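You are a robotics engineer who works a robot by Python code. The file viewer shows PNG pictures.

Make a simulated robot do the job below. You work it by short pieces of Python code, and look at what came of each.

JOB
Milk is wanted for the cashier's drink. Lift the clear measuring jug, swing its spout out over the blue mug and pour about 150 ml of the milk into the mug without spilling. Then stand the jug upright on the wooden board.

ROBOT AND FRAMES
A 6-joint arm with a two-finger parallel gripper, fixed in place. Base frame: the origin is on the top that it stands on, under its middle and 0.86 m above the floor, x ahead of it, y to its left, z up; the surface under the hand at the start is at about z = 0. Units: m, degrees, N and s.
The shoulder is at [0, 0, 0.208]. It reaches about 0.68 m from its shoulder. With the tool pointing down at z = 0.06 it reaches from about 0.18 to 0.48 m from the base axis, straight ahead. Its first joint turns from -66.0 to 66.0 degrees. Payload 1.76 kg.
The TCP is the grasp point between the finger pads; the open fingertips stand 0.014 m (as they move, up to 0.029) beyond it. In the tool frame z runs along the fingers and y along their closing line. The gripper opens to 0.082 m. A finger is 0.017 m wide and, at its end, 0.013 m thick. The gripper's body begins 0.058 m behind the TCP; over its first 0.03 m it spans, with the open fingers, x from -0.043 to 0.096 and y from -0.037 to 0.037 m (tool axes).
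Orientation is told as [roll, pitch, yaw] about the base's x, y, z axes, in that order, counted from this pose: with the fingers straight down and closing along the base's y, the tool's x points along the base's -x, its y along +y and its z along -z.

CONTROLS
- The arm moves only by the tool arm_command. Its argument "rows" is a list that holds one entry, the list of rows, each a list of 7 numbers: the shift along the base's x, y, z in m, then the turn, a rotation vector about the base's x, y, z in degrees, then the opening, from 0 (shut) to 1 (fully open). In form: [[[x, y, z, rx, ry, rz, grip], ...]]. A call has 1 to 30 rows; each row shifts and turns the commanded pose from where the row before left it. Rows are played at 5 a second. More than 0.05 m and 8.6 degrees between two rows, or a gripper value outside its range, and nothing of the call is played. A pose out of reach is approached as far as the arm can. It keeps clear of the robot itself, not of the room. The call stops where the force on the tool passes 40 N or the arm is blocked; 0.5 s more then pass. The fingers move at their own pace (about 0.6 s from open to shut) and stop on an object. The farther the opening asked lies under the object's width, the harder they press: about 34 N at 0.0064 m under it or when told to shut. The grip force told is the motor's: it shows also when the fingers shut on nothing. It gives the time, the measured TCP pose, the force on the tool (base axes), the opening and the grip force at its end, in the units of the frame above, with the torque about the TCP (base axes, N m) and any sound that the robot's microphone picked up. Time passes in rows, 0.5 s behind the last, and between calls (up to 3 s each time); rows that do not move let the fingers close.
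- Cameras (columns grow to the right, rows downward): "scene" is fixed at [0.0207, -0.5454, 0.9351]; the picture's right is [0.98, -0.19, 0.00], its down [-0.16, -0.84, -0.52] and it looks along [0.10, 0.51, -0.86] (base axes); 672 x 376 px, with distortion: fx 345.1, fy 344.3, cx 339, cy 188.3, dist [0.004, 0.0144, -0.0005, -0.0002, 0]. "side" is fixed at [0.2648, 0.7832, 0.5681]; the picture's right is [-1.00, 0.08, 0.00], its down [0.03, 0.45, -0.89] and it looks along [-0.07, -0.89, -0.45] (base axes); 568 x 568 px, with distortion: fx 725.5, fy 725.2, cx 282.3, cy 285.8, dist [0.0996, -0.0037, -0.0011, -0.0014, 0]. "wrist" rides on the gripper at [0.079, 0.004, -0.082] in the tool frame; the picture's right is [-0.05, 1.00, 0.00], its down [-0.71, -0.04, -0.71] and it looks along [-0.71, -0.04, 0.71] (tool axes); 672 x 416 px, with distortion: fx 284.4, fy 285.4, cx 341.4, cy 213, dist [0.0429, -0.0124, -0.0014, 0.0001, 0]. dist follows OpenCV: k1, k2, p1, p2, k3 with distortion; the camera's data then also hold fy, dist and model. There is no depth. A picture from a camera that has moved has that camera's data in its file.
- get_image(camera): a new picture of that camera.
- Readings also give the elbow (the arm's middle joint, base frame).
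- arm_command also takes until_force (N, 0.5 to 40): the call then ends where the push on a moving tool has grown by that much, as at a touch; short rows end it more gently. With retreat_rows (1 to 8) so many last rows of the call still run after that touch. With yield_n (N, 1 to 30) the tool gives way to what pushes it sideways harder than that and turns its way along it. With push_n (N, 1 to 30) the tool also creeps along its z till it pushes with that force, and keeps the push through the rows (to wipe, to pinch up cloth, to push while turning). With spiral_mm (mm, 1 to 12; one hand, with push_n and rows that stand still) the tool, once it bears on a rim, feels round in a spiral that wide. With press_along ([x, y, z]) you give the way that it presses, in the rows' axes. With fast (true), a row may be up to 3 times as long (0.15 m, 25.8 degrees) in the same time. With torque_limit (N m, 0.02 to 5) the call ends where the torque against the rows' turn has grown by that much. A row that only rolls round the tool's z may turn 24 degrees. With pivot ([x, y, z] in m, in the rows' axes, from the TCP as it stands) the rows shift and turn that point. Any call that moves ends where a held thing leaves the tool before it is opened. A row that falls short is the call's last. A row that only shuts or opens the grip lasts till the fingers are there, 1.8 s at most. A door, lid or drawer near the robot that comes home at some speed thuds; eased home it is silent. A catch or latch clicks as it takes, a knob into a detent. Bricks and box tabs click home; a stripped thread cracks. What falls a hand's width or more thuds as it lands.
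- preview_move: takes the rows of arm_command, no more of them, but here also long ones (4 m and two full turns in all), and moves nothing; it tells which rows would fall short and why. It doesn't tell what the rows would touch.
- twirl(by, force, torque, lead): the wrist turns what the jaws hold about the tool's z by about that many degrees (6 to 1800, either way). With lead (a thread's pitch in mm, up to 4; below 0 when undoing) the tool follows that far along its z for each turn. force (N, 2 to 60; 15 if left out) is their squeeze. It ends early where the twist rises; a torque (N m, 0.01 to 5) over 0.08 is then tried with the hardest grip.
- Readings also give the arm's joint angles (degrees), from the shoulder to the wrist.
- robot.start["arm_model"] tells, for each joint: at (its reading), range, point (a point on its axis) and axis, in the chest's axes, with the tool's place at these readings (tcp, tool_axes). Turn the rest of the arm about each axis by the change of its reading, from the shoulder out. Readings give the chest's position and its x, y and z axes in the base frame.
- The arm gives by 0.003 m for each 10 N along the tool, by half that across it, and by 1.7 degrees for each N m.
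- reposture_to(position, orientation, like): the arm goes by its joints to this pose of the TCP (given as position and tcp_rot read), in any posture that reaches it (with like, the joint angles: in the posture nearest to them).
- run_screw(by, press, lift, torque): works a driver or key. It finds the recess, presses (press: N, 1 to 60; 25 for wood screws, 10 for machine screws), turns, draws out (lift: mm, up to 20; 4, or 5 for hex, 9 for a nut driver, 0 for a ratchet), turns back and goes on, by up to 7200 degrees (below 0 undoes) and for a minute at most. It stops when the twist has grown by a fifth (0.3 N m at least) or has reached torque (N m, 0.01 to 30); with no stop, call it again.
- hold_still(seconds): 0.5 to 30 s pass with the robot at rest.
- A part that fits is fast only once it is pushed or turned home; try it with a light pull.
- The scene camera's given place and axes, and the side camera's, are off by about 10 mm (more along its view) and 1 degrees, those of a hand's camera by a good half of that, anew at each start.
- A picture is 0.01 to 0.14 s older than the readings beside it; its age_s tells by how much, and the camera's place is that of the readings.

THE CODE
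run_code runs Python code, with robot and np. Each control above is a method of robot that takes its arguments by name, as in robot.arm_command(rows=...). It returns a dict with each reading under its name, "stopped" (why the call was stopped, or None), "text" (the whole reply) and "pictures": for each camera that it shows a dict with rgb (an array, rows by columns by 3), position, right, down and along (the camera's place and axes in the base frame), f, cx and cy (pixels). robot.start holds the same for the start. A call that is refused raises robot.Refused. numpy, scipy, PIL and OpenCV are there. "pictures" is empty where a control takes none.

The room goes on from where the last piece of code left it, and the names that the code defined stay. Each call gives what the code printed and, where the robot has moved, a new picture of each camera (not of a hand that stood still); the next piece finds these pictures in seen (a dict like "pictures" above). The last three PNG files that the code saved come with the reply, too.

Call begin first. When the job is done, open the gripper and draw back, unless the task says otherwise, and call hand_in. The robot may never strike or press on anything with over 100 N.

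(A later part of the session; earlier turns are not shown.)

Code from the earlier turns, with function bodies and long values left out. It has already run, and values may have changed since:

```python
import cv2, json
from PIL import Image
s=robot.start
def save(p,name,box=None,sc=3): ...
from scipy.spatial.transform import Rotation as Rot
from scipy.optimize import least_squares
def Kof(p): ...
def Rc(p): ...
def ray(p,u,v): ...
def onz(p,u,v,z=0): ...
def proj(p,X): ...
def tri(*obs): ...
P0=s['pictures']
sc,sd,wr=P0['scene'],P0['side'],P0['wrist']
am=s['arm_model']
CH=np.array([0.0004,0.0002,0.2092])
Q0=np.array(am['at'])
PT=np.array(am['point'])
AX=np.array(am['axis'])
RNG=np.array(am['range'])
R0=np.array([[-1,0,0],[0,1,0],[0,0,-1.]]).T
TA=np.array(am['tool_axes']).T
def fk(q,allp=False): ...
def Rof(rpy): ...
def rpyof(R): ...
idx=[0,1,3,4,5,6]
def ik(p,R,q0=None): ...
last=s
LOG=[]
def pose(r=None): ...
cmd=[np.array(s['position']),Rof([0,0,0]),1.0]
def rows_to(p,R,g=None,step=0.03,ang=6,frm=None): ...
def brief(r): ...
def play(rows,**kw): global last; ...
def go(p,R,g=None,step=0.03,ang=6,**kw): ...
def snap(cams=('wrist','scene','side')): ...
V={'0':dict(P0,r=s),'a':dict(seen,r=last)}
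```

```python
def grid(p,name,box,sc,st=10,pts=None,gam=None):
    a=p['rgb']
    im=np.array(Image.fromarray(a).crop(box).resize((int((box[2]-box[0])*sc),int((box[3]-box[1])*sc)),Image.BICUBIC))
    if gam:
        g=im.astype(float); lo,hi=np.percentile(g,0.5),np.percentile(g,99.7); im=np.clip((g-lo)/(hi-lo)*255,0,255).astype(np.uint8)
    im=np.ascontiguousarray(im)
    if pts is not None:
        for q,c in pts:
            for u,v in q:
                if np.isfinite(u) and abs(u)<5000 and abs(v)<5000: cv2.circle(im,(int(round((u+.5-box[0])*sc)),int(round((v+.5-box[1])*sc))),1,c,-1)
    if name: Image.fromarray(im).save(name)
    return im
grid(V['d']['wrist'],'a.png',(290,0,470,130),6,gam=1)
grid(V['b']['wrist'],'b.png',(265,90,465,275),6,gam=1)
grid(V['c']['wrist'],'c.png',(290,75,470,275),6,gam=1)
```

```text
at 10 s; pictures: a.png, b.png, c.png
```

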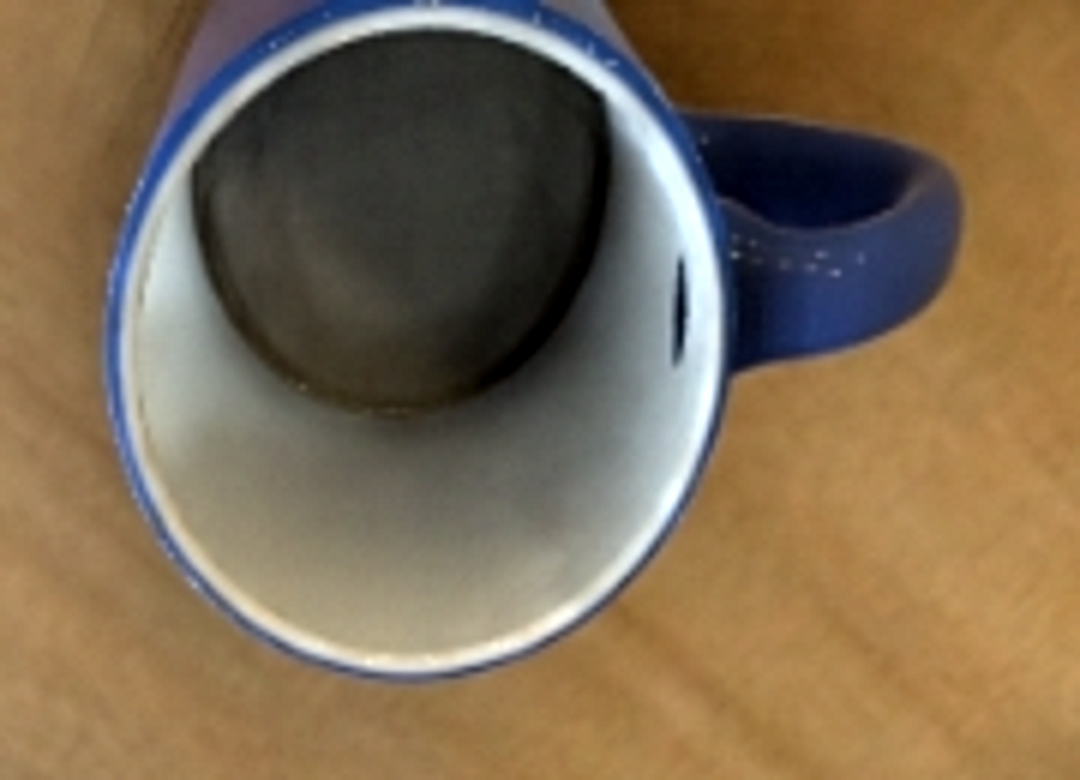

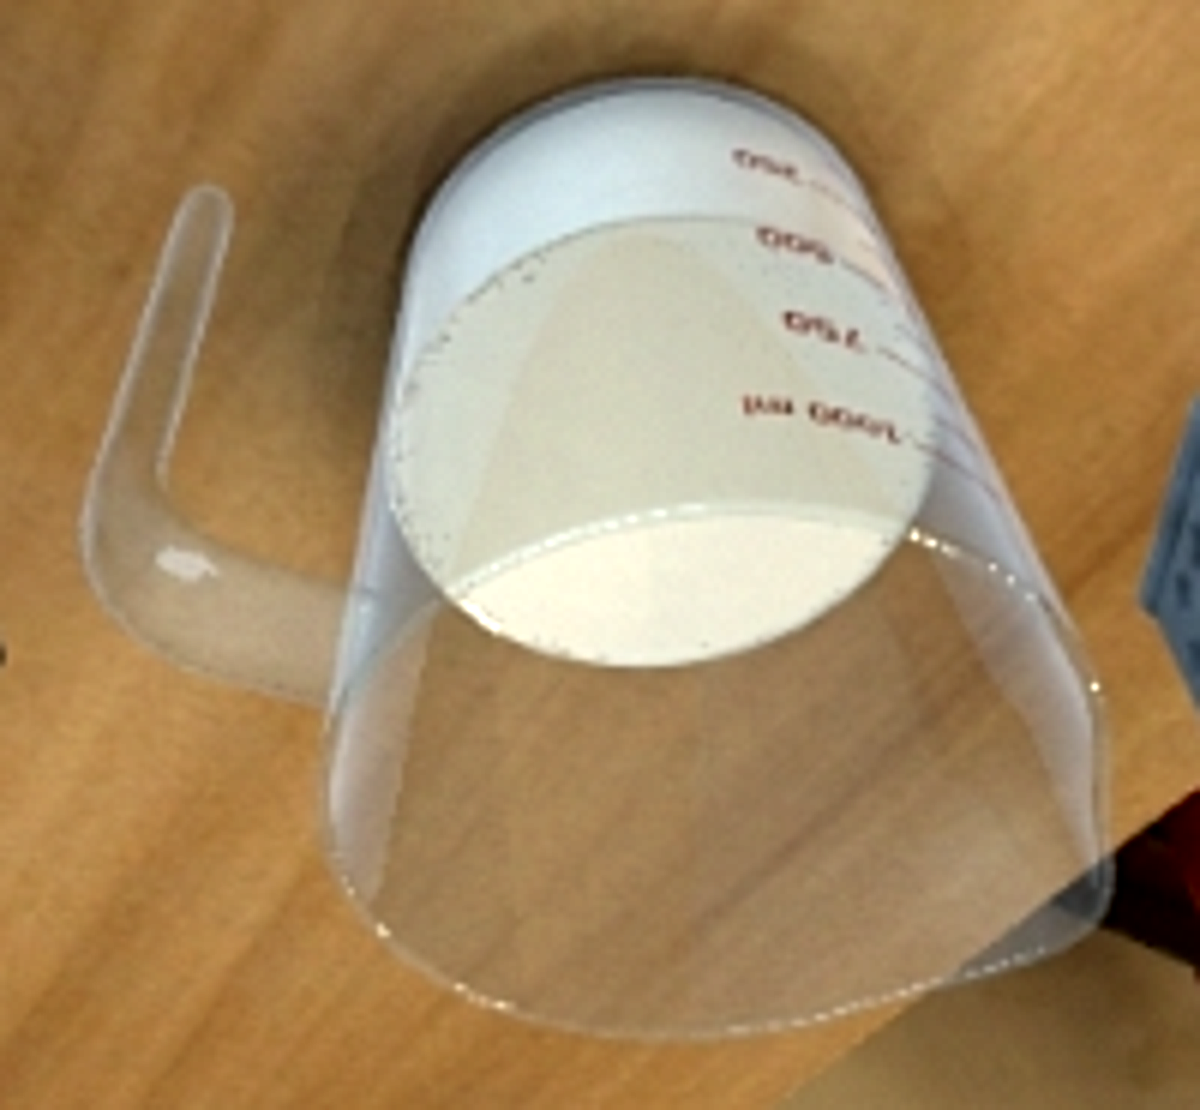

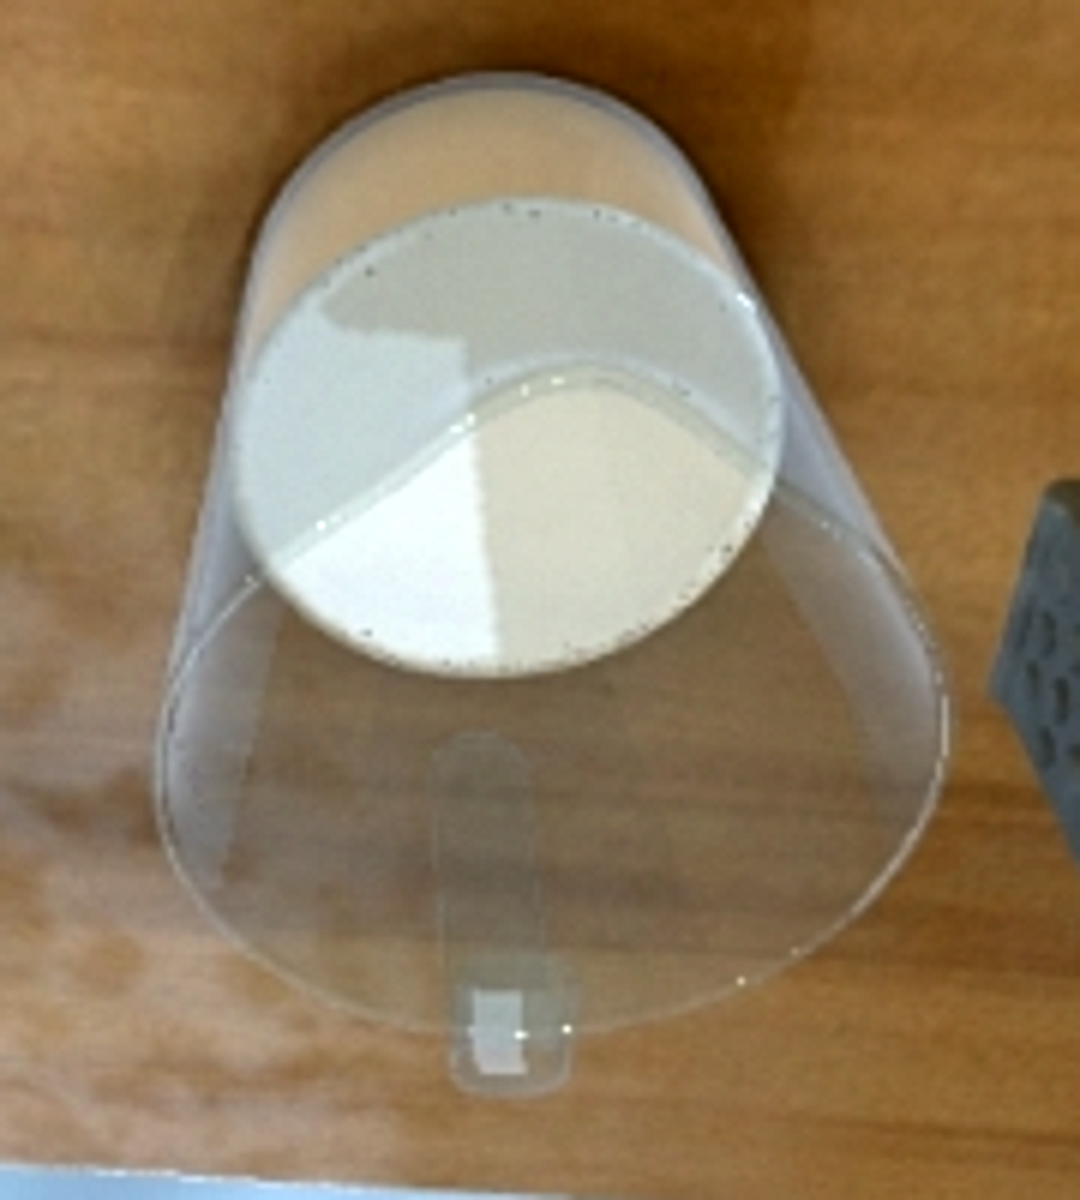

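```python
def px(o,sc_,L): return np.array([[o[0]+x/sc_-.5,o[1]+y/sc_-.5] for x,y in L])
OBS=[] # (view,cam,kind,pts)
def add(v,c,k,o,sc_,L): OBS.append((v,c,k,px(o,sc_,L)))
add('b','wrist','milk',(265,90),6,[(388,470),(420,345),(530,255),(690,214),(880,290),(940,420),(905,540),(790,635),(650,666),(500,630),(420,565)])
add('b','wrist','rim',(265,90),6,[(330,780),(345,885),(385,935),(500,1007),(660,1038),(920,537),(1010,580),(750,508),(630,521),(480,580),(370,660)])
add('b','wrist','base',(265,90),6,[(420,225),(520,115),(660,74),(780,108)])
add('b','wrist','spout',(265,90),6,[(1103,912)])
add('b','wrist','hend',(265,90),6,[(207,200)])
add('c','wrist','milk',(290,75),6,[(230,460),(262,355),(370,247),(540,196),(690,243),(787,410),(750,545),(640,645),(500,680),(360,645),(265,565)])
add('c','wrist','rim',(290,75),6,[(162,760),(200,880),(310,988),(520,1036),(742,982),(880,880),(947,730),(910,600),(185,660)])
add('c','wrist','base',(290,75),6,[(270,205),(370,105),(500,68),(620,100),(685,160)])
add('c','wrist','spout',(290,75),6,[(585,368)])
add('c','wrist','hend',(290,75),6,[(483,750)])
add('a','wrist','milk',(270,60),5,[(280,420),(703,385),(490,221),(480,597),(330,300),(630,268),(350,553),(640,528)])
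add('a','wrist','rim',(270,60),5,[(227,640),(490,858),(700,795),(530,407),(400,428),(360,835),(250,545)])
add('a','wrist','base',(270,60),5,[(490,122),(360,175),(600,163)])
add('a','wrist','spout',(270,60),5,[(858,528)])
add('a','wrist','hend',(270,60),5,[(183,525)])
add('0','wrist','milk',(380,30),5,[(275,500),(430,288),(580,241),(726,370),(640,548),(400,638)])
add('0','wrist','rim',(380,30),5,[(335,700),(400,575),(560,452),(815,785),(900,712)])
add('0','wrist','base',(380,30),5,[(236,400),(330,230),(490,158)])
add('0','wrist','spout',(380,30),5,[(1015,392)])
add('0','wrist','hend',(380,30),5,[(200,670)])
add('0','side','milk',(0,320),4,[(208,750),(290,610),(470,549),(600,585),(648,680),(560,800),(390,857),(260,828)])
add('0','side','rim',(0,320),4,[(122,460),(170,352),(305,274),(470,250),(590,280),(652,370),(170,530)])
add('0','side','base',(0,320),4,[(650,880),(590,948),(255,960)])
add('0','side','mug',(0,320),4,[(980,160),(1030,100),(1120,82),(1210,103),(1251,150)])
add('0','scene','milk',(300,60),4,[(381,243),(502,243),(442,289),(470,203),(400,205),(400,276),(485,274)])
add('0','scene','base',(300,60),4,[(433,324),(390,303),(478,305)])
add('0','scene','mug',(300,60),4,[(239,398),(342,398),(290,357)])
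add('d','wrist','mug',(290,0),6,[(104,340),(135,490),(230,620),(400,684),(570,635),(690,490),(734,310),(700,150),(150,150)])
add('c','wrist','mug',(0,0),2,[(138,250),(295,357),(200,326),(160,292),(334,335)])
add('d','wrist','cof',(290,0),6,[(192,200),(240,340),(390,420),(540,345),(612,170)])
add('c','wrist','b1',(0,0),2,[(143,280)]); add('c','wrist','b2',(0,0),2,[(128,498)])
add('0','scene','b1',(300,60),4,[(263,615)]); add('0','scene','b2',(300,60),4,[(465,940)])
add('0','side','b2',(0,0),1,[(249.5,271)]);add('0','side','b3',(0,0),1,[(328.5,261.5)]);add('0','scene','b3',(300,60),4,[(275,1043)])
add('b','wrist','t1',(0,0),2,[(148,463)]);add('b','wrist','t2',(0,0),2,[(697,614)])
add('a','wrist','t1',(0,0),1,[(303,301)]);add('0','wrist','t1',(0,0),1,[(442,290)]);add('d','wrist','t1',(0,0),1,[(447,323)])
add('0','scene','t1',(0,0),1,[(537,97)]);add('0','scene','t2',(0,0),1,[(406.5,51)])
def adj(p,d):
    q=dict(p); R=Rc(p).T; q['position']=np.array(p['position'])+R@d[:3]
    R2=R@Rot.from_rotvec(d[3:]).as_matrix(); q['right'],q['down'],q['along']=R2.T; return q
names=dict(jx=.39,jy=.215,rb=.048,rm=.05,zm=.06,rt=.056,zt=.15,phi=-0.63,sr=.075,sz=.15,hr=.1,hz=.03,mx=.22,my=.03,mr=.04,mz=.1,cr=.035,b1x=.17,b1y=-.1,b2x=.25,b2y=-.36,b3x=.11,b3y=-.4,bz=.015,t1x=.9,t1y=.35,t2x=.5,t2y=.6,cz=0.02)
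keys=list(names)
TH=np.linspace(0,2*np.pi,361)
def circ(x,y,z,r,th=TH): return np.c_[x+r*np.cos(th),y+r*np.sin(th),np.full(len(th),z)]
def dcurve(P,C):
    A=C[:-1];B=C[1:];D=B-A;out=[]
    for q in P:
        t=np.clip(((q-A)*D).sum(1)/(D*D).sum(1),0,1);E=q-(A+t[:,None]*D);d=np.hypot(*E.T);i=d.argmin()
        out.append(d[i]*np.sign(D[i,0]*E[i,1]-D[i,1]*E[i,0]))
    return np.array(out)
def shape(m,k):
    if k=='milk': return circ(m['jx'],m['jy'],m['zm'],m['rm'])
    if k=='rim': return circ(m['jx'],m['jy'],m['zt'],m['rt'])
    if k=='base': return circ(m['jx'],m['jy'],0.002,m['rb'])
    if k=='mug': return circ(m['mx'],m['my'],m['mz'],m['mr'])
    if k=='cof': return circ(m['mx'],m['my'],m['cz'],m['mr']-0.006)
    e=np.array([np.cos(m['phi']),np.sin(m['phi'])])
    if k=='spout': return np.array([[m['jx']-e[0]*m['sr'],m['jy']-e[1]*m['sr'],m['sz']]])
    if k=='hend': return np.array([[m['jx']+e[0]*m['hr'],m['jy']+e[1]*m['hr'],m['hz']]])
    if k[0]=='b': return np.array([[m[k+'x'],m[k+'y'],m['bz']]])
    if k[0]=='t': return np.array([[m[k+'x'],m[k+'y'],0]])
    if k[0]=='f': return FT[k]
FT={}
def unpack(x):
    m=dict(zip(keys,x)); n=len(keys)
    return m,{'wrist':x[n:n+6],'scene':x[n+6:n+12],'side':x[n+12:n+18]}
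def resid(x,verbose=False):
    m,D=unpack(x); out=[]
    for v,c,k,P in OBS:
        C=proj(adj(V[v][c],D[c]),shape(m,k))
        r=dcurve(P,C) if len(C)>5 else (P-C).ravel()
        if verbose: print(v,c,k,np.round(r,1))
        out.append(r/0.5)
    out.append(D['wrist']/np.r_[[.004]*3,[.008]*3]);out.append(D['scene']/np.r_[.008,.008,.015,[.014]*3]);out.append(D['side']/np.r_[.008,.008,.015,[.014]*3])
    return np.concatenate(out)
x0=np.r_[list(names.values()),np.zeros(18)]
sol=least_squares(resid,x0,loss='soft_l1',x_scale=0.01)
M,DC=unpack(sol.x); resid(sol.x,True)
print({k:round(float(v),4) for k,v in M.items()},np.degrees(M['phi'])); print(DC)
```

```text
b wrist milk [ 0.3  1.   0.   0.5 -0.2  0.2  0.7  0.4 -0.1 -0.4  0.3]
b wrist rim [-1.   0.2  0.   0.3  0.6  0.2  0.7  0.3  0.2 -0.3  1.1]
b wrist base [ 0.4  0.2  0.5 -0.2]
b wrist spout [ 2.8 -3.1]
b wrist hend [ 1.3 -3.2]
c wrist milk [ 0.2 -0.8 -0.9  0.3  0.1  0.1  0.5  0.8  0.3 -0.8 -0.4]
c wrist rim [-0.1 -1.3  0.2  0.4 -0.5 -0.7 -0.5 -0.4  1.1]
c wrist base [ 1.   0.7  0.6 -0.1 -0.8]
c wrist spout [-0.1 -0.2]
c wrist hend [0.7 0.7]
a wrist milk [-1.   0.7 -1.2  1.3 -2.  -1.9 -0.   0.5]
a wrist rim [-1.8  0.8  0.5 -0.5 -0.   1.1 -0.4]
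a wrist base [-0.5 -1.6 -0.9]
a wrist spout [-0.3  4. ]
a wrist hend [-0.6 -0.1]
0 wrist milk [-0.3 -0.2  0.8 -0.  -0.2 -0.7]
0 wrist rim [-0.   0.5  0.8 -0.9 -0.6]
0 wrist base [-0.1 -0.3  1.2]
0 wrist spout [0.1 0.2]
0 wrist hend [0.7 0.1]
0 side milk [-0.3 -0.7 -0.1 -0.5  0.3 -0.3  0.2  0.2]
0 side rim [ 0.1  0.1  0.1  0.3  0.4 -0.6 -0.4]
0 side base [ 0.8 -1.8  0. ]
0 side mug [ 0.3 -0.6 -0.3 -0.2  0.2]
0 scene milk [-0.2  0.3  1.1  0.1 -0.   1.   0.2]
0 scene base [-0.4 -1.3 -0.8]
0 scene mug [-0.3 -0.   0.2]
d wrist mug [-0.2 -0.3  0.5  1.3  1.3 -0.2 -0.2 -0.1  0.3]
c wrist mug [ 1.1 -0.3 -0.6  0.1 -1. ]
d wrist cof [-0.5  0.1  0.3 -0.4 -0. ]
c wrist b1 [0.1 0. ]
c wrist b2 [ 0.  -0.8]
0 scene b1 [-0.7  0.2]
0 scene b2 [-0.3 -0. ]
0 side b2 [-0.4 -1.9]
0 side b3 [ 0.2 -0. ]
0 scene b3 [ 0.3 -0.1]
b wrist t1 [-0.3 -0.2]
b wrist t2 [-0.2  0.2]
a wrist t1 [1.8 0.2]
0 wrist t1 [ 3.6 -2.9]
d wrist t1 [-1.9 -0.4]
0 scene t1 [ 0.2 -0.2]
0 scene t2 [-0.5  0.4]
{'jx': 0.3998, 'jy': 0.223, 'rb': 0.0503, 'rm': 0.0518, 'zm': 0.0575, 'rt': 0.0589, 'zt': 0.1461, 'phi': -0.6523, 'sr': 0.0718, 'sz': 0.1462, 'hr': 0.0944, 'hz': 0.0319, 'mx': 0.2212, 'my': 0.056, 'mr': 0.0399, 'mz': 0.0977, 'cr': 0.3126, 'b1x': 0.1727, 'b1y': -0.078, 'b2x': 0.2438, 'b2y': -0.345, 'b3x': 0.1027, 'b3y': -0.3825, 'bz': 0.0123, 't1x': 0.9237, 't1y': 0.2758, 't2x': 0.5335, 't2y': 0.6588, 'cz': 0.0148} -37.373177098568824
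{'wrist': array([-0.0028,  0.0028,  0.0013, -0.0052, -0.0172,  0.0086]), 'scene': array([-0.0018, -0.0007, -0.0146,  0.0166, -0.0159,  0.0251]), 'side': array([-0.0082, -0.0028,  0.0034, -0.0148, -0.0012, -0.009 ])}
at 10 s; pictures: none, as the robot has not moved
```

```python
go([0.25,0.27,0.28],Rof([0,0,85]),g=0.4,step=0.03,ang=8); robot.hold_still(seconds=0.5)
V['e']=snap()
go(cmd[0],cmd[1],g=0.12); last=robot.hold_still(seconds=0.7); brief(last)
V['f']=snap()
def crop_at(p,X,w,h):
    u,v=proj(p,X)[0]; return (int(u-w/2),int(v-h/2),int(u+w/2),int(v+h/2))
sdc=adj(V['e']['side'],DC['side'])
p,R=pose()
bx=crop_at(sdc,p+[0,0,0.05],220,260); print(bx)
ax=np.array([p+R[:,2]*t for t in np.arange(-0.12,0.041,0.01)])
grid(V['e']['side'],'a.png',bx,4,pts=[(proj(sdc,ax),(255,0,0)),(proj(sdc,p),(0,255,0))])
grid(V['f']['side'],'b.png',bx,4,pts=[(proj(sdc,ax),(255,0,0)),(proj(sdc,p),(0,255,0))])
```

```text
t 13.1 p [0.2481, 0.2677, 0.2802] rot [0.2, 0.2, 85.0] F [0.3, 0.7, -0.3] M [0.04, 0.0, 0.0] w 0.0326 0.0 q [-47.1, 27.0, 0.0, 51.8, 0.1, 101.5, -38.0] stop None
t 14.3 p [0.2484, 0.2675, 0.2804] rot [0.1, 0.1, 84.9] F [0.6, 0.4, 0.4] M [-0.02, 0.03, 0.02] w 0.0099 0.6 q [-47.0, 26.9, 0.0, 52.0, 0.3, 101.3, -38.2] stop None
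t 15.0 p [0.2484, 0.2675, 0.2804] rot [0.1, 0.1, 84.9] F [-1.1, 0.2, 0.2] M [0.02, 0.02, -0.03] w 0.0099 0.0 q [-47.0, 26.9, 0.0, 52.0, 0.3, 101.3, -38.2] stop None
(153, 125, 373, 385)
at 15 s; pictures: scene, wrist, side, a.png, b.png
```

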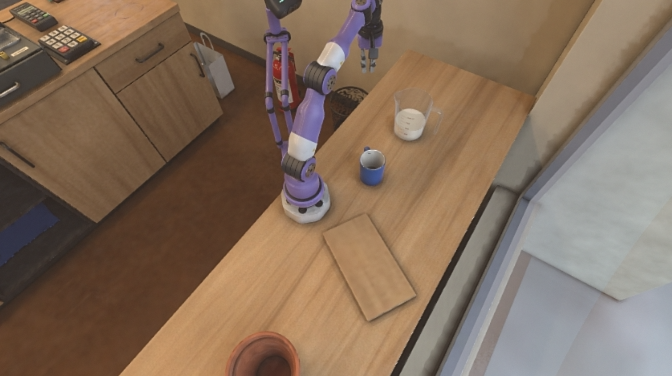

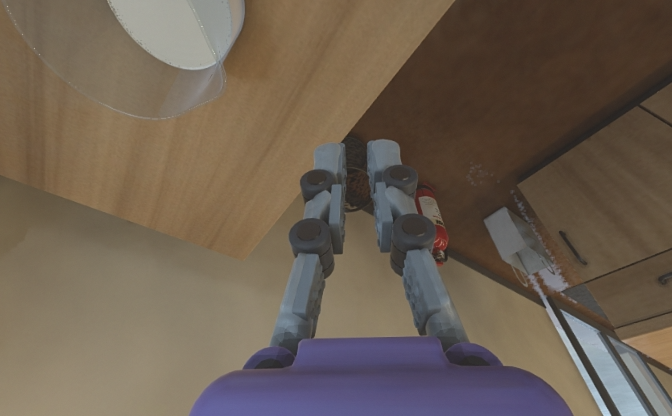

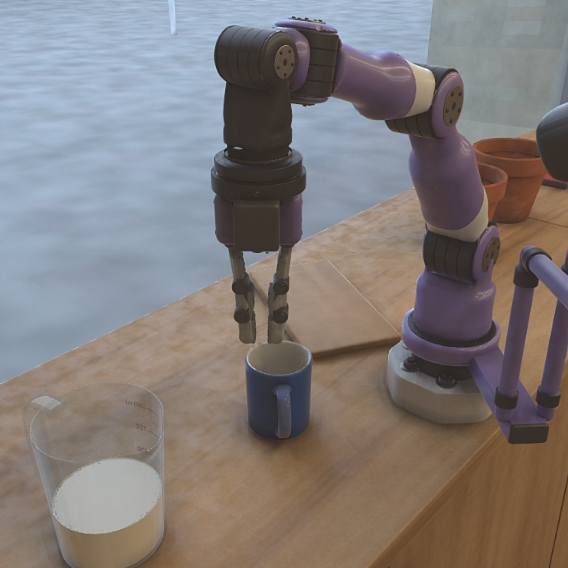

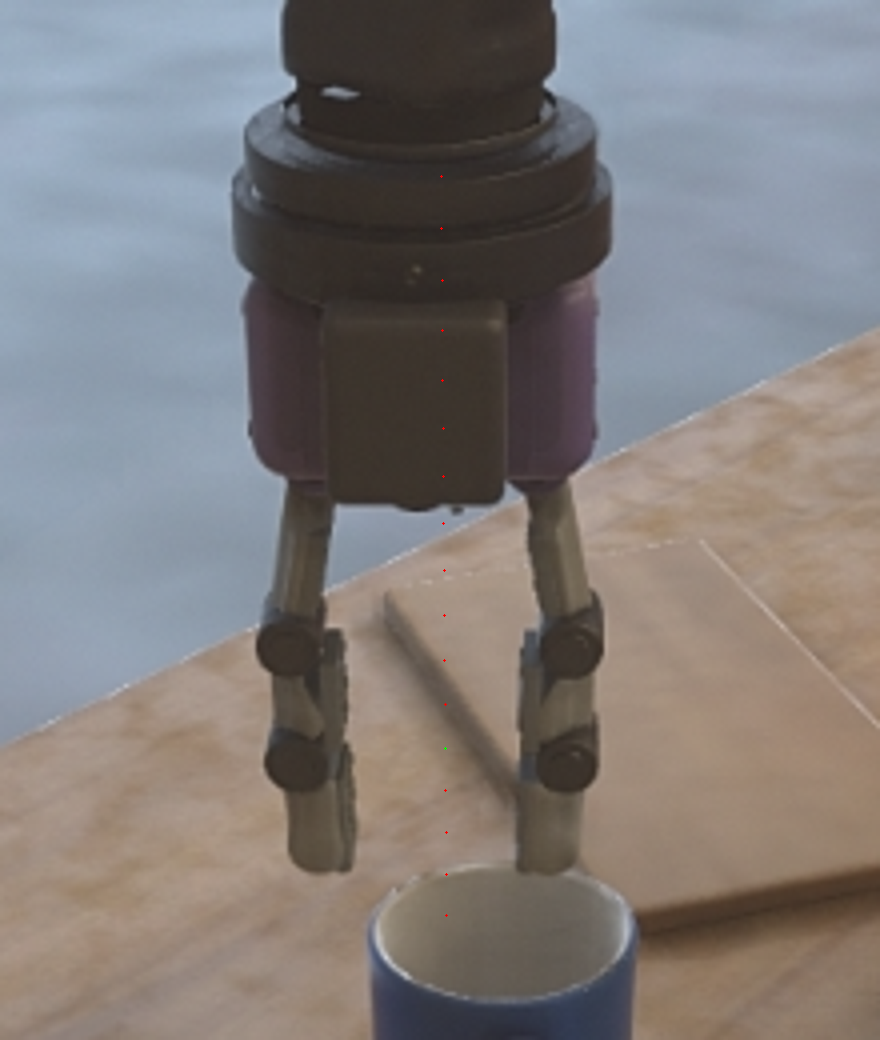

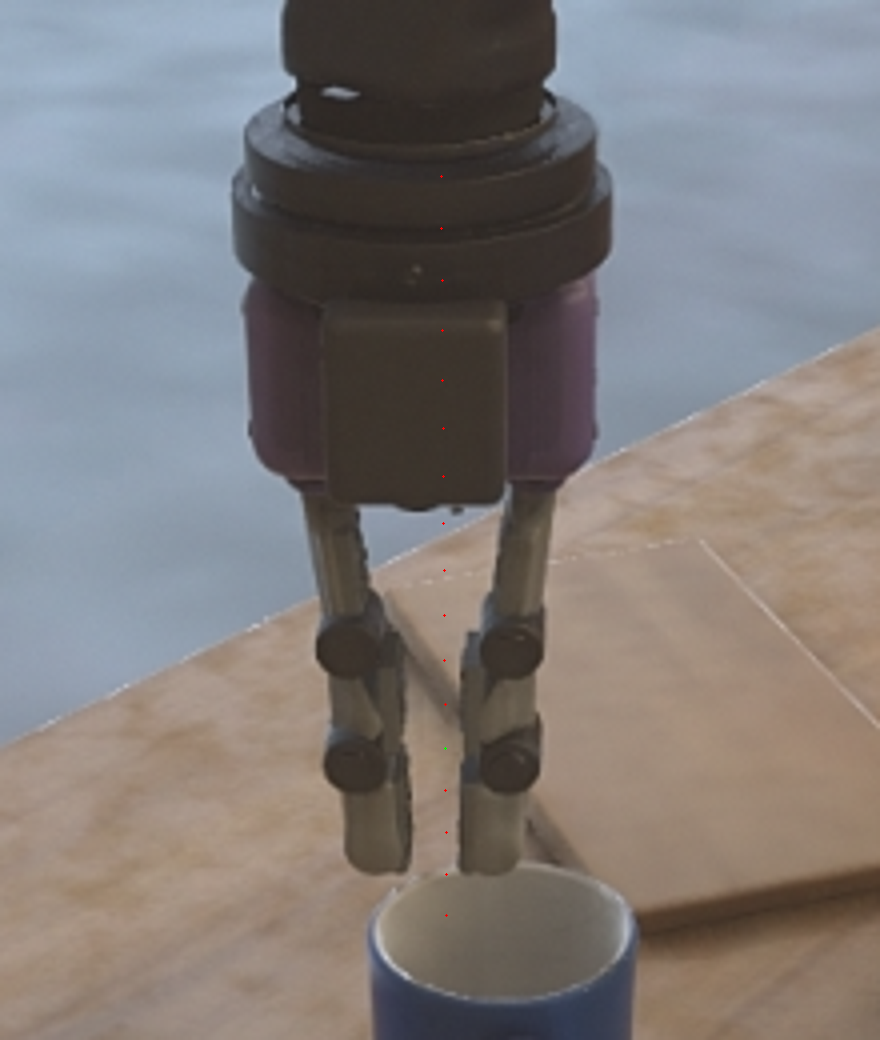

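```python
JC=np.array([M['jx'],M['jy'],0]); PS0=np.degrees(M['phi'])+180
MUG=np.array([M['mx'],M['my'],M['mz']])
LIP=np.array([0.072,0,0.146])
def Rj(psi,th): return Rot.from_euler('ZY',[psi,th],degrees=True).as_matrix()
def graspA(al,flip=False,z=0.115):
    a=np.radians(al); tz=np.array([-np.sin(a),0,-np.cos(a)]); tx=np.array([-np.cos(a),0,np.sin(a)])
    if flip: tx=-tx
    return np.array([-0.096,0,z]),np.c_[tx,np.cross(tz,tx),tz]
def graspB(ga,flip=False,z=0.09,side=1):
    a=np.radians(ga); tz=np.array([0,-side*np.cos(a),-np.sin(a)]); tx=np.array([0,-side*np.sin(a),np.cos(a)])
    if flip: tx=-tx
    return np.array([-0.096,0,z]),np.c_[tx,np.cross(tz,tx),tz]
def tool(G,o,R): return o+R@G[0],R@G[1]
def pourpose(psi,th,lip): R=Rj(psi,th); return lip-R@LIP,R
def seeds(p,R):
    w=p-R[:,2]*0.194; az=np.degrees(np.arctan2(w[1],w[0]))
    return [np.array([np.clip(-az,-60,60),20,0,80,0,j5,j6]) for j5 in (40,) for j6 in (-100,0,100)]
def ikb(p,R,q0=None):
    best=None
    for q in ([q0] if q0 is not None else [])+seeds(p,R):
        r=ik(p,R,q)
        if best is None or r[1]<best[1]-1e-3: best=r
        if best[1]<0.01: break
    return best
def marg(q): return float(np.min(np.minimum(q[idx]-RNG[idx,0]-np.array([0,0,10,0,0,0]),RNG[idx,1]-q[idx])))
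import time; t0=time.time()
for nm,G in [('A20',graspA(20)),('A30',graspA(30)),('B20',graspB(20)),('B35',graspB(35)),('B50',graspB(50)),('B65',graspB(65))]:
    q,e=ikb(*tool(G,JC,Rj(PS0,0))); print(nm,'pick',q.round(0),round(e,2))
    for psi in range(90,271,20):
        out=[]
        for th,z in [(0,0.19),(45,0.14),(70,0.118)]:
            q,e=ikb(*tool(G,*pourpose(psi,th,np.array([MUG[0],MUG[1],z]))),q); out.append((q,e))
        if max(o[1] for o in out)<1: print('   psi',psi,[o[0][idx].round(0).tolist() for o in out],round(min(marg(o[0]) for o in out)))
print(time.time()-t0)
```

```text
A20 pick [ -31.   65.    0.   29.   51.   67. -163.] 13.63
A30 pick [ -35.   67.    0.   28.   62.   58. -169.] 6.92
B20 pick [  3.  55.   0.  87. -53. -12. 138.] 0.0
B35 pick [ -1.  48.   0.  85. -40.   5. 148.] 0.0
   psi 150 [[38.0, 36.0, 98.0, -69.0, 29.0, 127.0], [41.0, 9.0, 124.0, -63.0, 7.0, 87.0], [47.0, -6.0, 145.0, -71.0, -5.0, 60.0]] 2
   psi 170 [[28.0, 50.0, 73.0, -82.0, 38.0, 138.0], [33.0, 22.0, 107.0, -72.0, 16.0, 88.0], [40.0, 9.0, 129.0, -80.0, 5.0, 58.0]] 2
B50 pick [ -5.  47.   0.  75. -31.  25. 155.] 0.0
   psi 170 [[22.0, 42.0, 77.0, -69.0, 48.0, 136.0], [26.0, 8.0, 117.0, -52.0, 15.0, 91.0], [35.0, -7.0, 140.0, -63.0, -4.0, 64.0]] 7
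B65 pick [-10.  53.   0.  58. -25.  48. 160.] 0.0
   psi 110 [[38.0, 1.0, 126.0, -26.0, 36.0, 140.0], [-10.0, -25.0, 141.0, 36.0, 20.0, 133.0], [-53.0, -13.0, 146.0, 82.0, 17.0, 144.0]] 1
   psi 170 [[14.0, 35.0, 79.0, -51.0, 57.0, 131.0], [13.0, -2.0, 121.0, -28.0, 15.0, 95.0], [16.0, -22.0, 146.0, -31.0, -11.0, 81.0]] 1
   psi 190 [[6.0, 46.0, 61.0, -69.0, 64.0, 139.0], [11.0, 6.0, 113.0, -42.0, 20.0, 88.0], [24.0, -9.0, 138.0, -56.0, -3.0, 65.0]] 9
29.309632062911987
at 15 s; pictures: none, as the robot has not moved
```

```python
AXn=AX/np.maximum(np.linalg.norm(AX,axis=1),1e-9)[:,None]
KS=[np.array([[0,-a[2],a[1]],[a[2],0,-a[0]],[-a[1],a[0],0]]) for a in AXn]; KS2=[k@k for k in KS]; I3=np.eye(3); TCP0=np.array(am['tcp'])
U,_,Vt=np.linalg.svd(TA); TAo=U@Vt
def fkj(q):
    R=I3;t=np.zeros(3);P=[];A=[]
    for i in idx:
        P.append(R@PT[i]+t);A.append(R@AXn[i]);a=np.radians(q[i]-Q0[i])
        Ri=I3+np.sin(a)*KS[i]+(1-np.cos(a))*KS2[i]; t=R@(PT[i]-Ri@PT[i])+t;R=R@Ri
    p=R@TCP0+t;P=np.array(P);A=np.array(A)
    return p+CH,R@TAo,np.r_[np.cross(A,p-P).T,A.T*0.2],P+CH
def ikf(p,R,q0,it=40):
    q=np.array(q0,float)
    for _ in range(it):
        pp,RR,J,_p=fkj(q); e=np.r_[p-pp,cv2.Rodrigues(R@RR.T)[0].ravel()*0.2]
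        if np.linalg.norm(e)<1e-5: break
        d=J.T@np.linalg.solve(J@J.T+1e-4*np.eye(6),e); d*=min(1,0.4/np.abs(d).max()); q[idx]+=np.degrees(d)
        q[3]=np.clip(q[3],13,175); q[6]=(q[6]+180)%360-180
    return q,np.linalg.norm(e)*1000
def ikany(p,R,q0=None):
    w=p-R[:,2]*0.194; az=np.degrees(np.arctan2(w[1],w[0]))
    best=None
    for q in ([q0] if q0 is not None else [])+[np.array([-az,20,0,90,0,30,j]) for j in (120,0,-120)]:
        r=ikf(p,R,q)
        if r[1]<0.1 and abs(r[0][4])<100: return r
        if best is None or r[1]<best[1]: best=r
    return best
for ga in (35,45,55,65):
  for gz in (0.085,):
    G=graspB(ga,z=gz)
    q,e=ikany(*tool(G,JC,Rj(PS0,0))); print('B',ga,gz,'pick',q[idx].round(0),round(e,2))
    for psi in range(150,211,10):
        out=[]
        for th,z in [(30,0.16),(55,0.125),(72,0.118)]:
            q,e=ikany(*tool(G,*pourpose(psi,th,np.array([MUG[0]+0.012,MUG[1],z])))); out.append((q,e))
        m_=min(marg(o[0]) for o in out)
        if max(o[1] for o in out)<1 and m_>0: print('   psi',psi,[o[0][idx].round(0).tolist() for o in out],round(m_))
    res=[]
    for t in (-0.06,-0.03,0,0.03,0.06):
        c=np.array([0.138+0.257*t,-0.23-0.966*t,0.012])
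        for psi in range(-120,130,10):
            q,e=ikany(*tool(G,c,Rj(psi,0)))
            if e<1: res.append((round(marg(q)),t,psi,q[idx].round(0).tolist()))
    res.sort(reverse=True); print('  place',*res[:4],sep='\n      ')
```

```text
B 35 0.085 pick [ -1.  49.  84. -40.   4. 147.] 0.0
   psi 150 [[38.0, 21.0, 110.0, -62.0, 15.0, 103.0], [40.0, 7.0, 129.0, -63.0, -0.0, 77.0], [44.0, -3.0, 143.0, -69.0, -8.0, 59.0]] 4
   psi 160 [[33.0, 28.0, 100.0, -67.0, 20.0, 105.0], [37.0, 14.0, 121.0, -67.0, 5.0, 76.0], [42.0, 4.0, 135.0, -74.0, -2.0, 57.0]] 10
   psi 170 [[29.0, 34.0, 89.0, -72.0, 24.0, 107.0], [33.0, 20.0, 112.0, -72.0, 10.0, 77.0], [39.0, 11.0, 127.0, -79.0, 3.0, 57.0]] 5
   psi 180 [[24.0, 41.0, 78.0, -79.0, 28.0, 112.0], [29.0, 26.0, 103.0, -77.0, 14.0, 79.0], [35.0, 17.0, 118.0, -84.0, 8.0, 59.0]] 0
  place
      (26, -0.06, -90, [7.0, 34.0, 114.0, 58.0, 84.0, -61.0])
      (24, -0.06, -80, [2.0, 29.0, 123.0, 53.0, 78.0, -60.0])
      (21, -0.03, -70, [3.0, 28.0, 126.0, 59.0, 68.0, -70.0])
      (20, 0.03, -60, [12.0, 29.0, 126.0, 64.0, 53.0, -86.0])
B 45 0.085 pick [ -4.  48.  79. -34.  17. 152.] 0.0
   psi 160 [[29.0, 20.0, 104.0, -54.0, 22.0, 106.0], [32.0, 4.0, 127.0, -54.0, 2.0, 81.0], [36.0, -7.0, 142.0, -62.0, -9.0, 63.0]] 5
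   psi 170 [[25.0, 26.0, 96.0, -60.0, 26.0, 106.0], [29.0, 10.0, 120.0, -60.0, 6.0, 79.0], [36.0, 1.0, 135.0, -68.0, -4.0, 60.0]] 12
   psi 180 [[21.0, 32.0, 87.0, -66.0, 30.0, 108.0], [27.0, 16.0, 112.0, -65.0, 11.0, 78.0], [34.0, 7.0, 128.0, -74.0, 2.0, 59.0]] 10
   psi 190 [[17.0, 37.0, 77.0, -73.0, 34.0, 110.0], [24.0, 22.0, 105.0, -71.0, 16.0, 78.0], [31.0, 14.0, 120.0, -79.0, 7.0, 59.0]] 5
  place
      (32, -0.03, -100, [18.0, 31.0, 109.0, 49.0, 83.0, -54.0])
      (31, -0.03, -90, [14.0, 26.0, 116.0, 49.0, 77.0, -58.0])
      (31, -0.06, -100, [15.0, 25.0, 116.0, 31.0, 83.0, -34.0])
      (28, 0, -80, [15.0, 26.0, 118.0, 56.0, 69.0, -72.0])
B 55 0.085 pick [ -7.  49.  70. -29.  31. 156.] 0.0
   psi 160 [[23.0, 13.0, 107.0, -41.0, 25.0, 107.0], [23.0, -4.0, 131.0, -37.0, -0.0, 88.0], [25.0, -17.0, 146.0, -41.0, -15.0, 75.0]] 1
   psi 170 [[20.0, 19.0, 100.0, -46.0, 28.0, 105.0], [23.0, 1.0, 125.0, -45.0, 4.0, 83.0], [29.0, -10.0, 141.0, -54.0, -10.0, 67.0]] 6
   psi 180 [[17.0, 24.0, 93.0, -52.0, 32.0, 105.0], [22.0, 7.0, 120.0, -52.0, 8.0, 80.0], [30.0, -3.0, 135.0, -62.0, -5.0, 62.0]] 12
   psi 190 [[13.0, 28.0, 86.0, -58.0, 36.0, 105.0], [20.0, 12.0, 114.0, -58.0, 12.0, 78.0], [29.0, 4.0, 129.0, -69.0, 1.0, 59.0]] 15
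   psi 200 [[10.0, 33.0, 79.0, -65.0, 39.0, 106.0], [18.0, 17.0, 108.0, -65.0, 17.0, 77.0], [27.0, 10.0, 123.0, -75.0, 7.0, 58.0]] 9
   psi 210 [[6.0, 37.0, 72.0, -72.0, 42.0, 108.0], [15.0, 21.0, 102.0, -71.0, 21.0, 76.0], [25.0, 15.0, 116.0, -81.0, 12.0, 58.0]] 3
  place
      (37, 0.03, -90, [25.0, 26.0, 110.0, 47.0, 70.0, -67.0])
      (36, 0.03, -100, [27.0, 31.0, 102.0, 48.0, 77.0, -62.0])
      (36, 0, -100, [25.0, 25.0, 111.0, 37.0, 76.0, -48.0])
      (35, -0.03, -110, [26.0, 23.0, 112.0, 19.0, 80.0, -24.0])
B 65 0.085 pick [-10.  53.  58. -25.  47. 159.] 0.0
   psi 170 [[13.0, 14.0, 102.0, -31.0, 31.0, 105.0], [13.0, -5.0, 128.0, -27.0, 2.0, 90.0], [15.0, -19.0, 145.0, -31.0, -15.0, 80.0]] 2
   psi 180 [[10.0, 17.0, 97.0, -37.0, 34.0, 102.0], [14.0, -1.0, 124.0, -36.0, 5.0, 84.0], [21.0, -13.0, 141.0, -45.0, -11.0, 70.0]] 6
   psi 190 [[8.0, 21.0, 93.0, -42.0, 37.0, 100.0], [14.0, 3.0, 120.0, -44.0, 9.0, 80.0], [23.0, -6.0, 136.0, -56.0, -6.0, 64.0]] 11
   psi 200 [[5.0, 24.0, 88.0, -48.0, 40.0, 99.0], [13.0, 7.0, 116.0, -51.0, 13.0, 76.0], [24.0, -0.0, 131.0, -65.0, -0.0, 60.0]] 16
   psi 210 [[2.0, 27.0, 84.0, -54.0, 42.0, 98.0], [12.0, 11.0, 111.0, -58.0, 17.0, 74.0], [24.0, 5.0, 126.0, -72.0, 6.0, 57.0]] 12
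  place
      (33, 0, -110, [31.0, 19.0, 113.0, 16.0, 72.0, -26.0])
      (32, 0.03, -100, [32.0, 20.0, 112.0, 27.0, 70.0, -46.0])
      (32, -0.03, -120, [32.0, 18.0, 114.0, 3.0, 73.0, -5.0])
      (30, 0.06, -80, [33.0, 17.0, 117.0, 35.0, 60.0, -72.0])
at 15 s; pictures: none, as the robot has not moved
```

```python
G=graspB(55,z=0.08)
pg,Rg=tool(G,JC,Rj(PS0,0)); print(pg,rpyof(Rg))
pre=pg-Rg[:,2]*0.15; print(pre)
def chain(ways,g=None,step=0.03,ang=7):
    rows=[];f=list(cmd)
    for p,R in ways:
        rr=rows_to(p,R,g,step,ang,frm=f); rows+=rr; f=[np.array(p),R,rr[-1][6]]
    return rows
def check(rows,every=4):
    p,R=cmd[0].copy(),cmd[1].copy(); q=np.array(last['joint angles'],float); mm=99
    for i,r_ in enumerate(rows):
        p=p+r_[:3];R=Rot.from_rotvec(r_[3:6],degrees=True).as_matrix()@R
        q,e=ikf(p,R,q); mm=min(mm,marg(q))
        if i%every==0 or i==len(rows)-1 or e>1: print(i,p.round(3),q[idx].round(0),round(e,1))
    print('min margin',mm)
rows=chain([([0.31,0.15,0.29],Rof([0,0,10])),([0.36,0.08,0.27],Rof([0,0,-70])),(pre+[0,0,0.02],Rg)],g=0.4,ang=8)
check(rows)
print(robot.preview_move(rows=[[[float(x) for x in r_] for r_ in rows[:30]]])['text'], len(rows))
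```

```text
[0.4761 0.1648 0.08  ] [   0.       35.     -127.3732]
[0.4239 0.0964 0.2029]
0 [0.256 0.258 0.281] [-45.  26.  54.   0. 100. -32.] 0.0
4 [0.28  0.21  0.285] [-37.  21.  59.   0.  99. -11.] 0.0
8 [0.304 0.162 0.289] [-28.  20.  60.   0. 100.  11.] 0.0
12 [0.324 0.131 0.285] [-22.  21.  60.   0.  99.  34.] 0.0
16 [0.342 0.105 0.277] [-17.  23.  58.   0.  98.  58.] 0.0
20 [0.36 0.08 0.27] [-13.  26.  55.   0.  98.  83.] 0.0
24 [0.388 0.087 0.249] [-14.  41.  37.  79. 103.  31.] 0.0
28 [0.417 0.095 0.228] [ -9.  49.  31. 119. 116.  13.] 0.0
29 [0.424 0.096 0.223] [ -8.  49.  35. 128. 121.   8.] 0.0
min margin -44.29321375532615
would fall short: row 27, 28, 29, 30 (row 27: joint 4 at its end (1 is at the shoulder); short by 0.007 m and 6.0 degrees; another posture of the arm reaches the last pose) 30
at 15 s; pictures: scene, wrist, side
```

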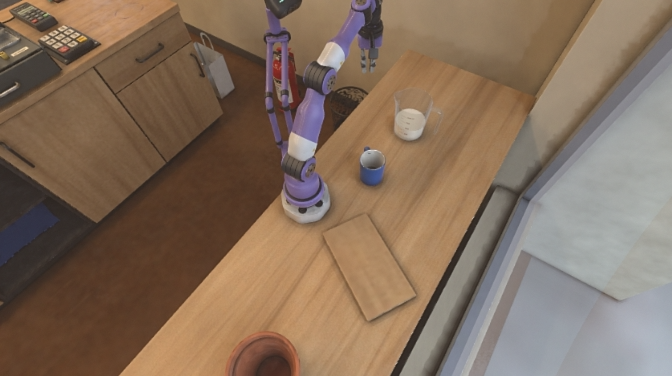

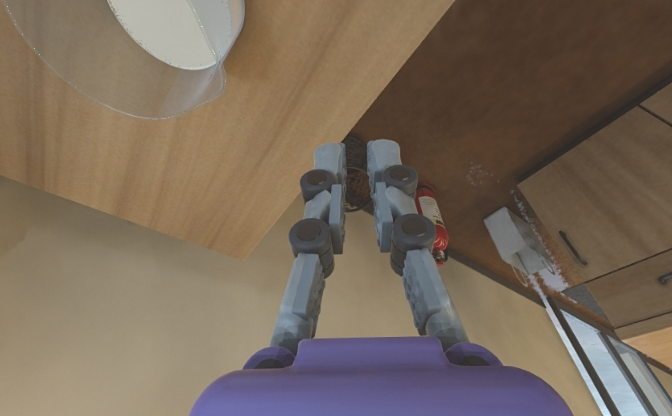

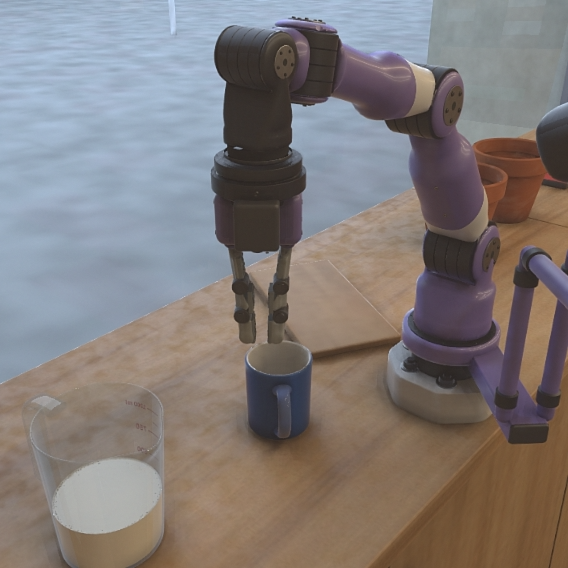

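```python
def jpath(qs,g=None,dq=6):
    q=np.array(last['joint angles'],float); ways=[]
    p0,R0_,_,_=fkj(q); dp=cmd[0]-p0; 
    for qt in qs:
        qt=np.array(qt,float); n=int(np.ceil(np.abs(qt-q).max()/dq))
        for i in range(1,n+1):
            p,R,_,_=fkj(q+(qt-q)*i/n); ways.append((p,R))
        q=qt
    return chain(ways,g,step=0.04,ang=8.4)
qpre,e=ikany(pre+[0,0,0.02],Rg,np.array([-7,30,0,70,-30,40,156.])); print(qpre,e)
rows=jpath([[-25,15,0,75,0,65,40],[-8,18,0,80,0,60,120],qpre],g=0.4)
check(rows,3); print(len(rows))
print(robot.preview_move(rows=[[[float(x) for x in r_] for r_ in rows[:30]]])['text'])
```

```text
[  4.7029  24.9777   0.      77.2515 -45.4047  47.2998 164.7586] 0.0003179299260813872
0 [0.26  0.264 0.28 ] [-45.  26.  54.   0.  99. -33.] 0.0
3 [0.29  0.249 0.277] [-41.  24.  59.   0.  91. -16.] 0.0
6 [0.319 0.231 0.274] [-36.  21.  63.   0.  83.   1.] 0.0
9 [0.345 0.21  0.273] [-31.  18.  68.   0.  75.  18.] 0.0
12 [0.369 0.185 0.274] [-27.  16.  73.   0.  68.  34.] 0.0
15 [0.385 0.16  0.268] [-23.  15.  76.   0.  64.  51.] 0.0
18 [0.395 0.135 0.258] [-19.  16.  77.   0.  63.  69.] 0.0
21 [0.403 0.11  0.249] [-15.  17.  78.   0.  62.  86.] 0.0
24 [0.41  0.085 0.24 ] [-12.  17.  79.   0.  61. 103.] 0.0
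27 [0.415 0.058 0.23 ] [ -8.  18.  80.   0.  60. 120.] 0.0
30 [0.427 0.072 0.224] [ -3.  21.  79. -17.  55. 137.] 0.0
33 [0.429 0.087 0.222] [  2.  23.  78. -34.  50. 154.] 0.0
35 [0.424 0.096 0.223] [  5.  25.  77. -45.  47. 165.] 0.0
min margin 7.238210568819682
36
every row is in reach
at 15 s; pictures: scene, wrist, side
```

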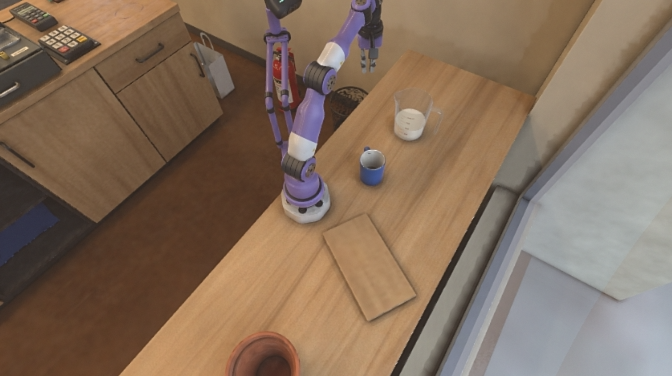

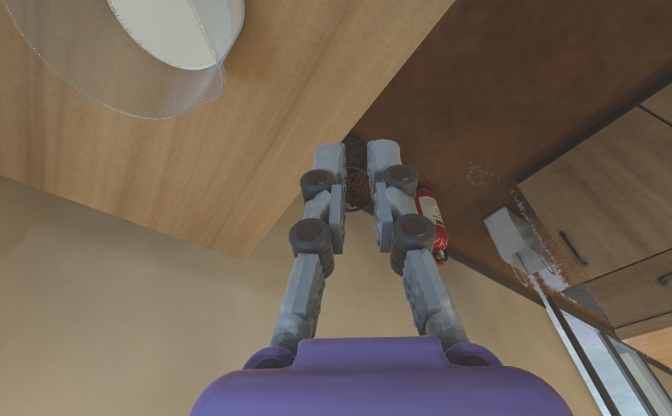

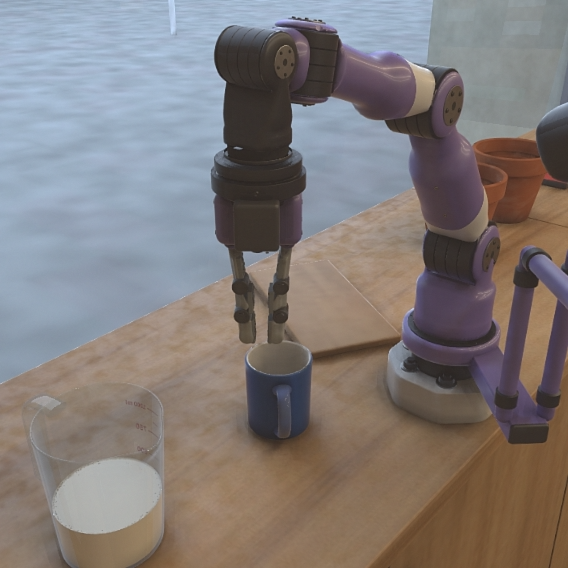

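```python
play(rows[:13]); last=robot.hold_still(seconds=1.0); V['g']=snap()
play(rows[13:]); last=robot.hold_still(seconds=1.0); V['h']=snap()
last=robot.hold_still(seconds=8); print(last['text'])
grid(V['g']['wrist'],'a.png',(0,0,672,416),2,gam=1)
grid(V['h']['wrist'],'b.png',(0,0,672,416),2,gam=1)
```

```text
t 18.0 p [0.3697, 0.1815, 0.2738] rot [13.6, -18.7, -10.0] F [0.6, -0.8, -0.6] M [0.01, 0.07, -0.02] w 0.0329 0.0 q [-26.1, 15.7, 0.0, 73.0, -0.6, 68.3, 34.6] stop None
t 24.1 p [0.4216, 0.094, 0.2233] rot [-0.2, 35.0, -127.3] F [0.0, -0.4, 0.3] M [0.0, 0.01, -0.01] w 0.0329 0.1 q [5.3, 25.0, 0.0, 76.8, -46.6, 47.8, 165.3] stop None
clock: 33.1
position: [0.4218, 0.094, 0.2233]
tcp_rot: [-0.1, 35.0, -127.2]
contact_force: [-0.1, 0.3, -0.1]
mean force: [0.03, -0.1, 0.01]
moment: [0.0, 0.02, 0.02]
gripper_width: 0.0329
gripper_force: 0.1
joint angles: [5.3, 25.0, 0.0, 76.7, -46.5, 47.8, 165.2]
elbow: [0.1192, -0.0122, 0.4044]
chest position: [0.0004, 0.0002, 0.2092]
chest axes: [[1.0, 0.0, 0.0], [0.0, 1.0, 0.0], [0.0, 0.0, 1.0]]
at 33 s; pictures: scene, wrist, side, a.png, b.png
```

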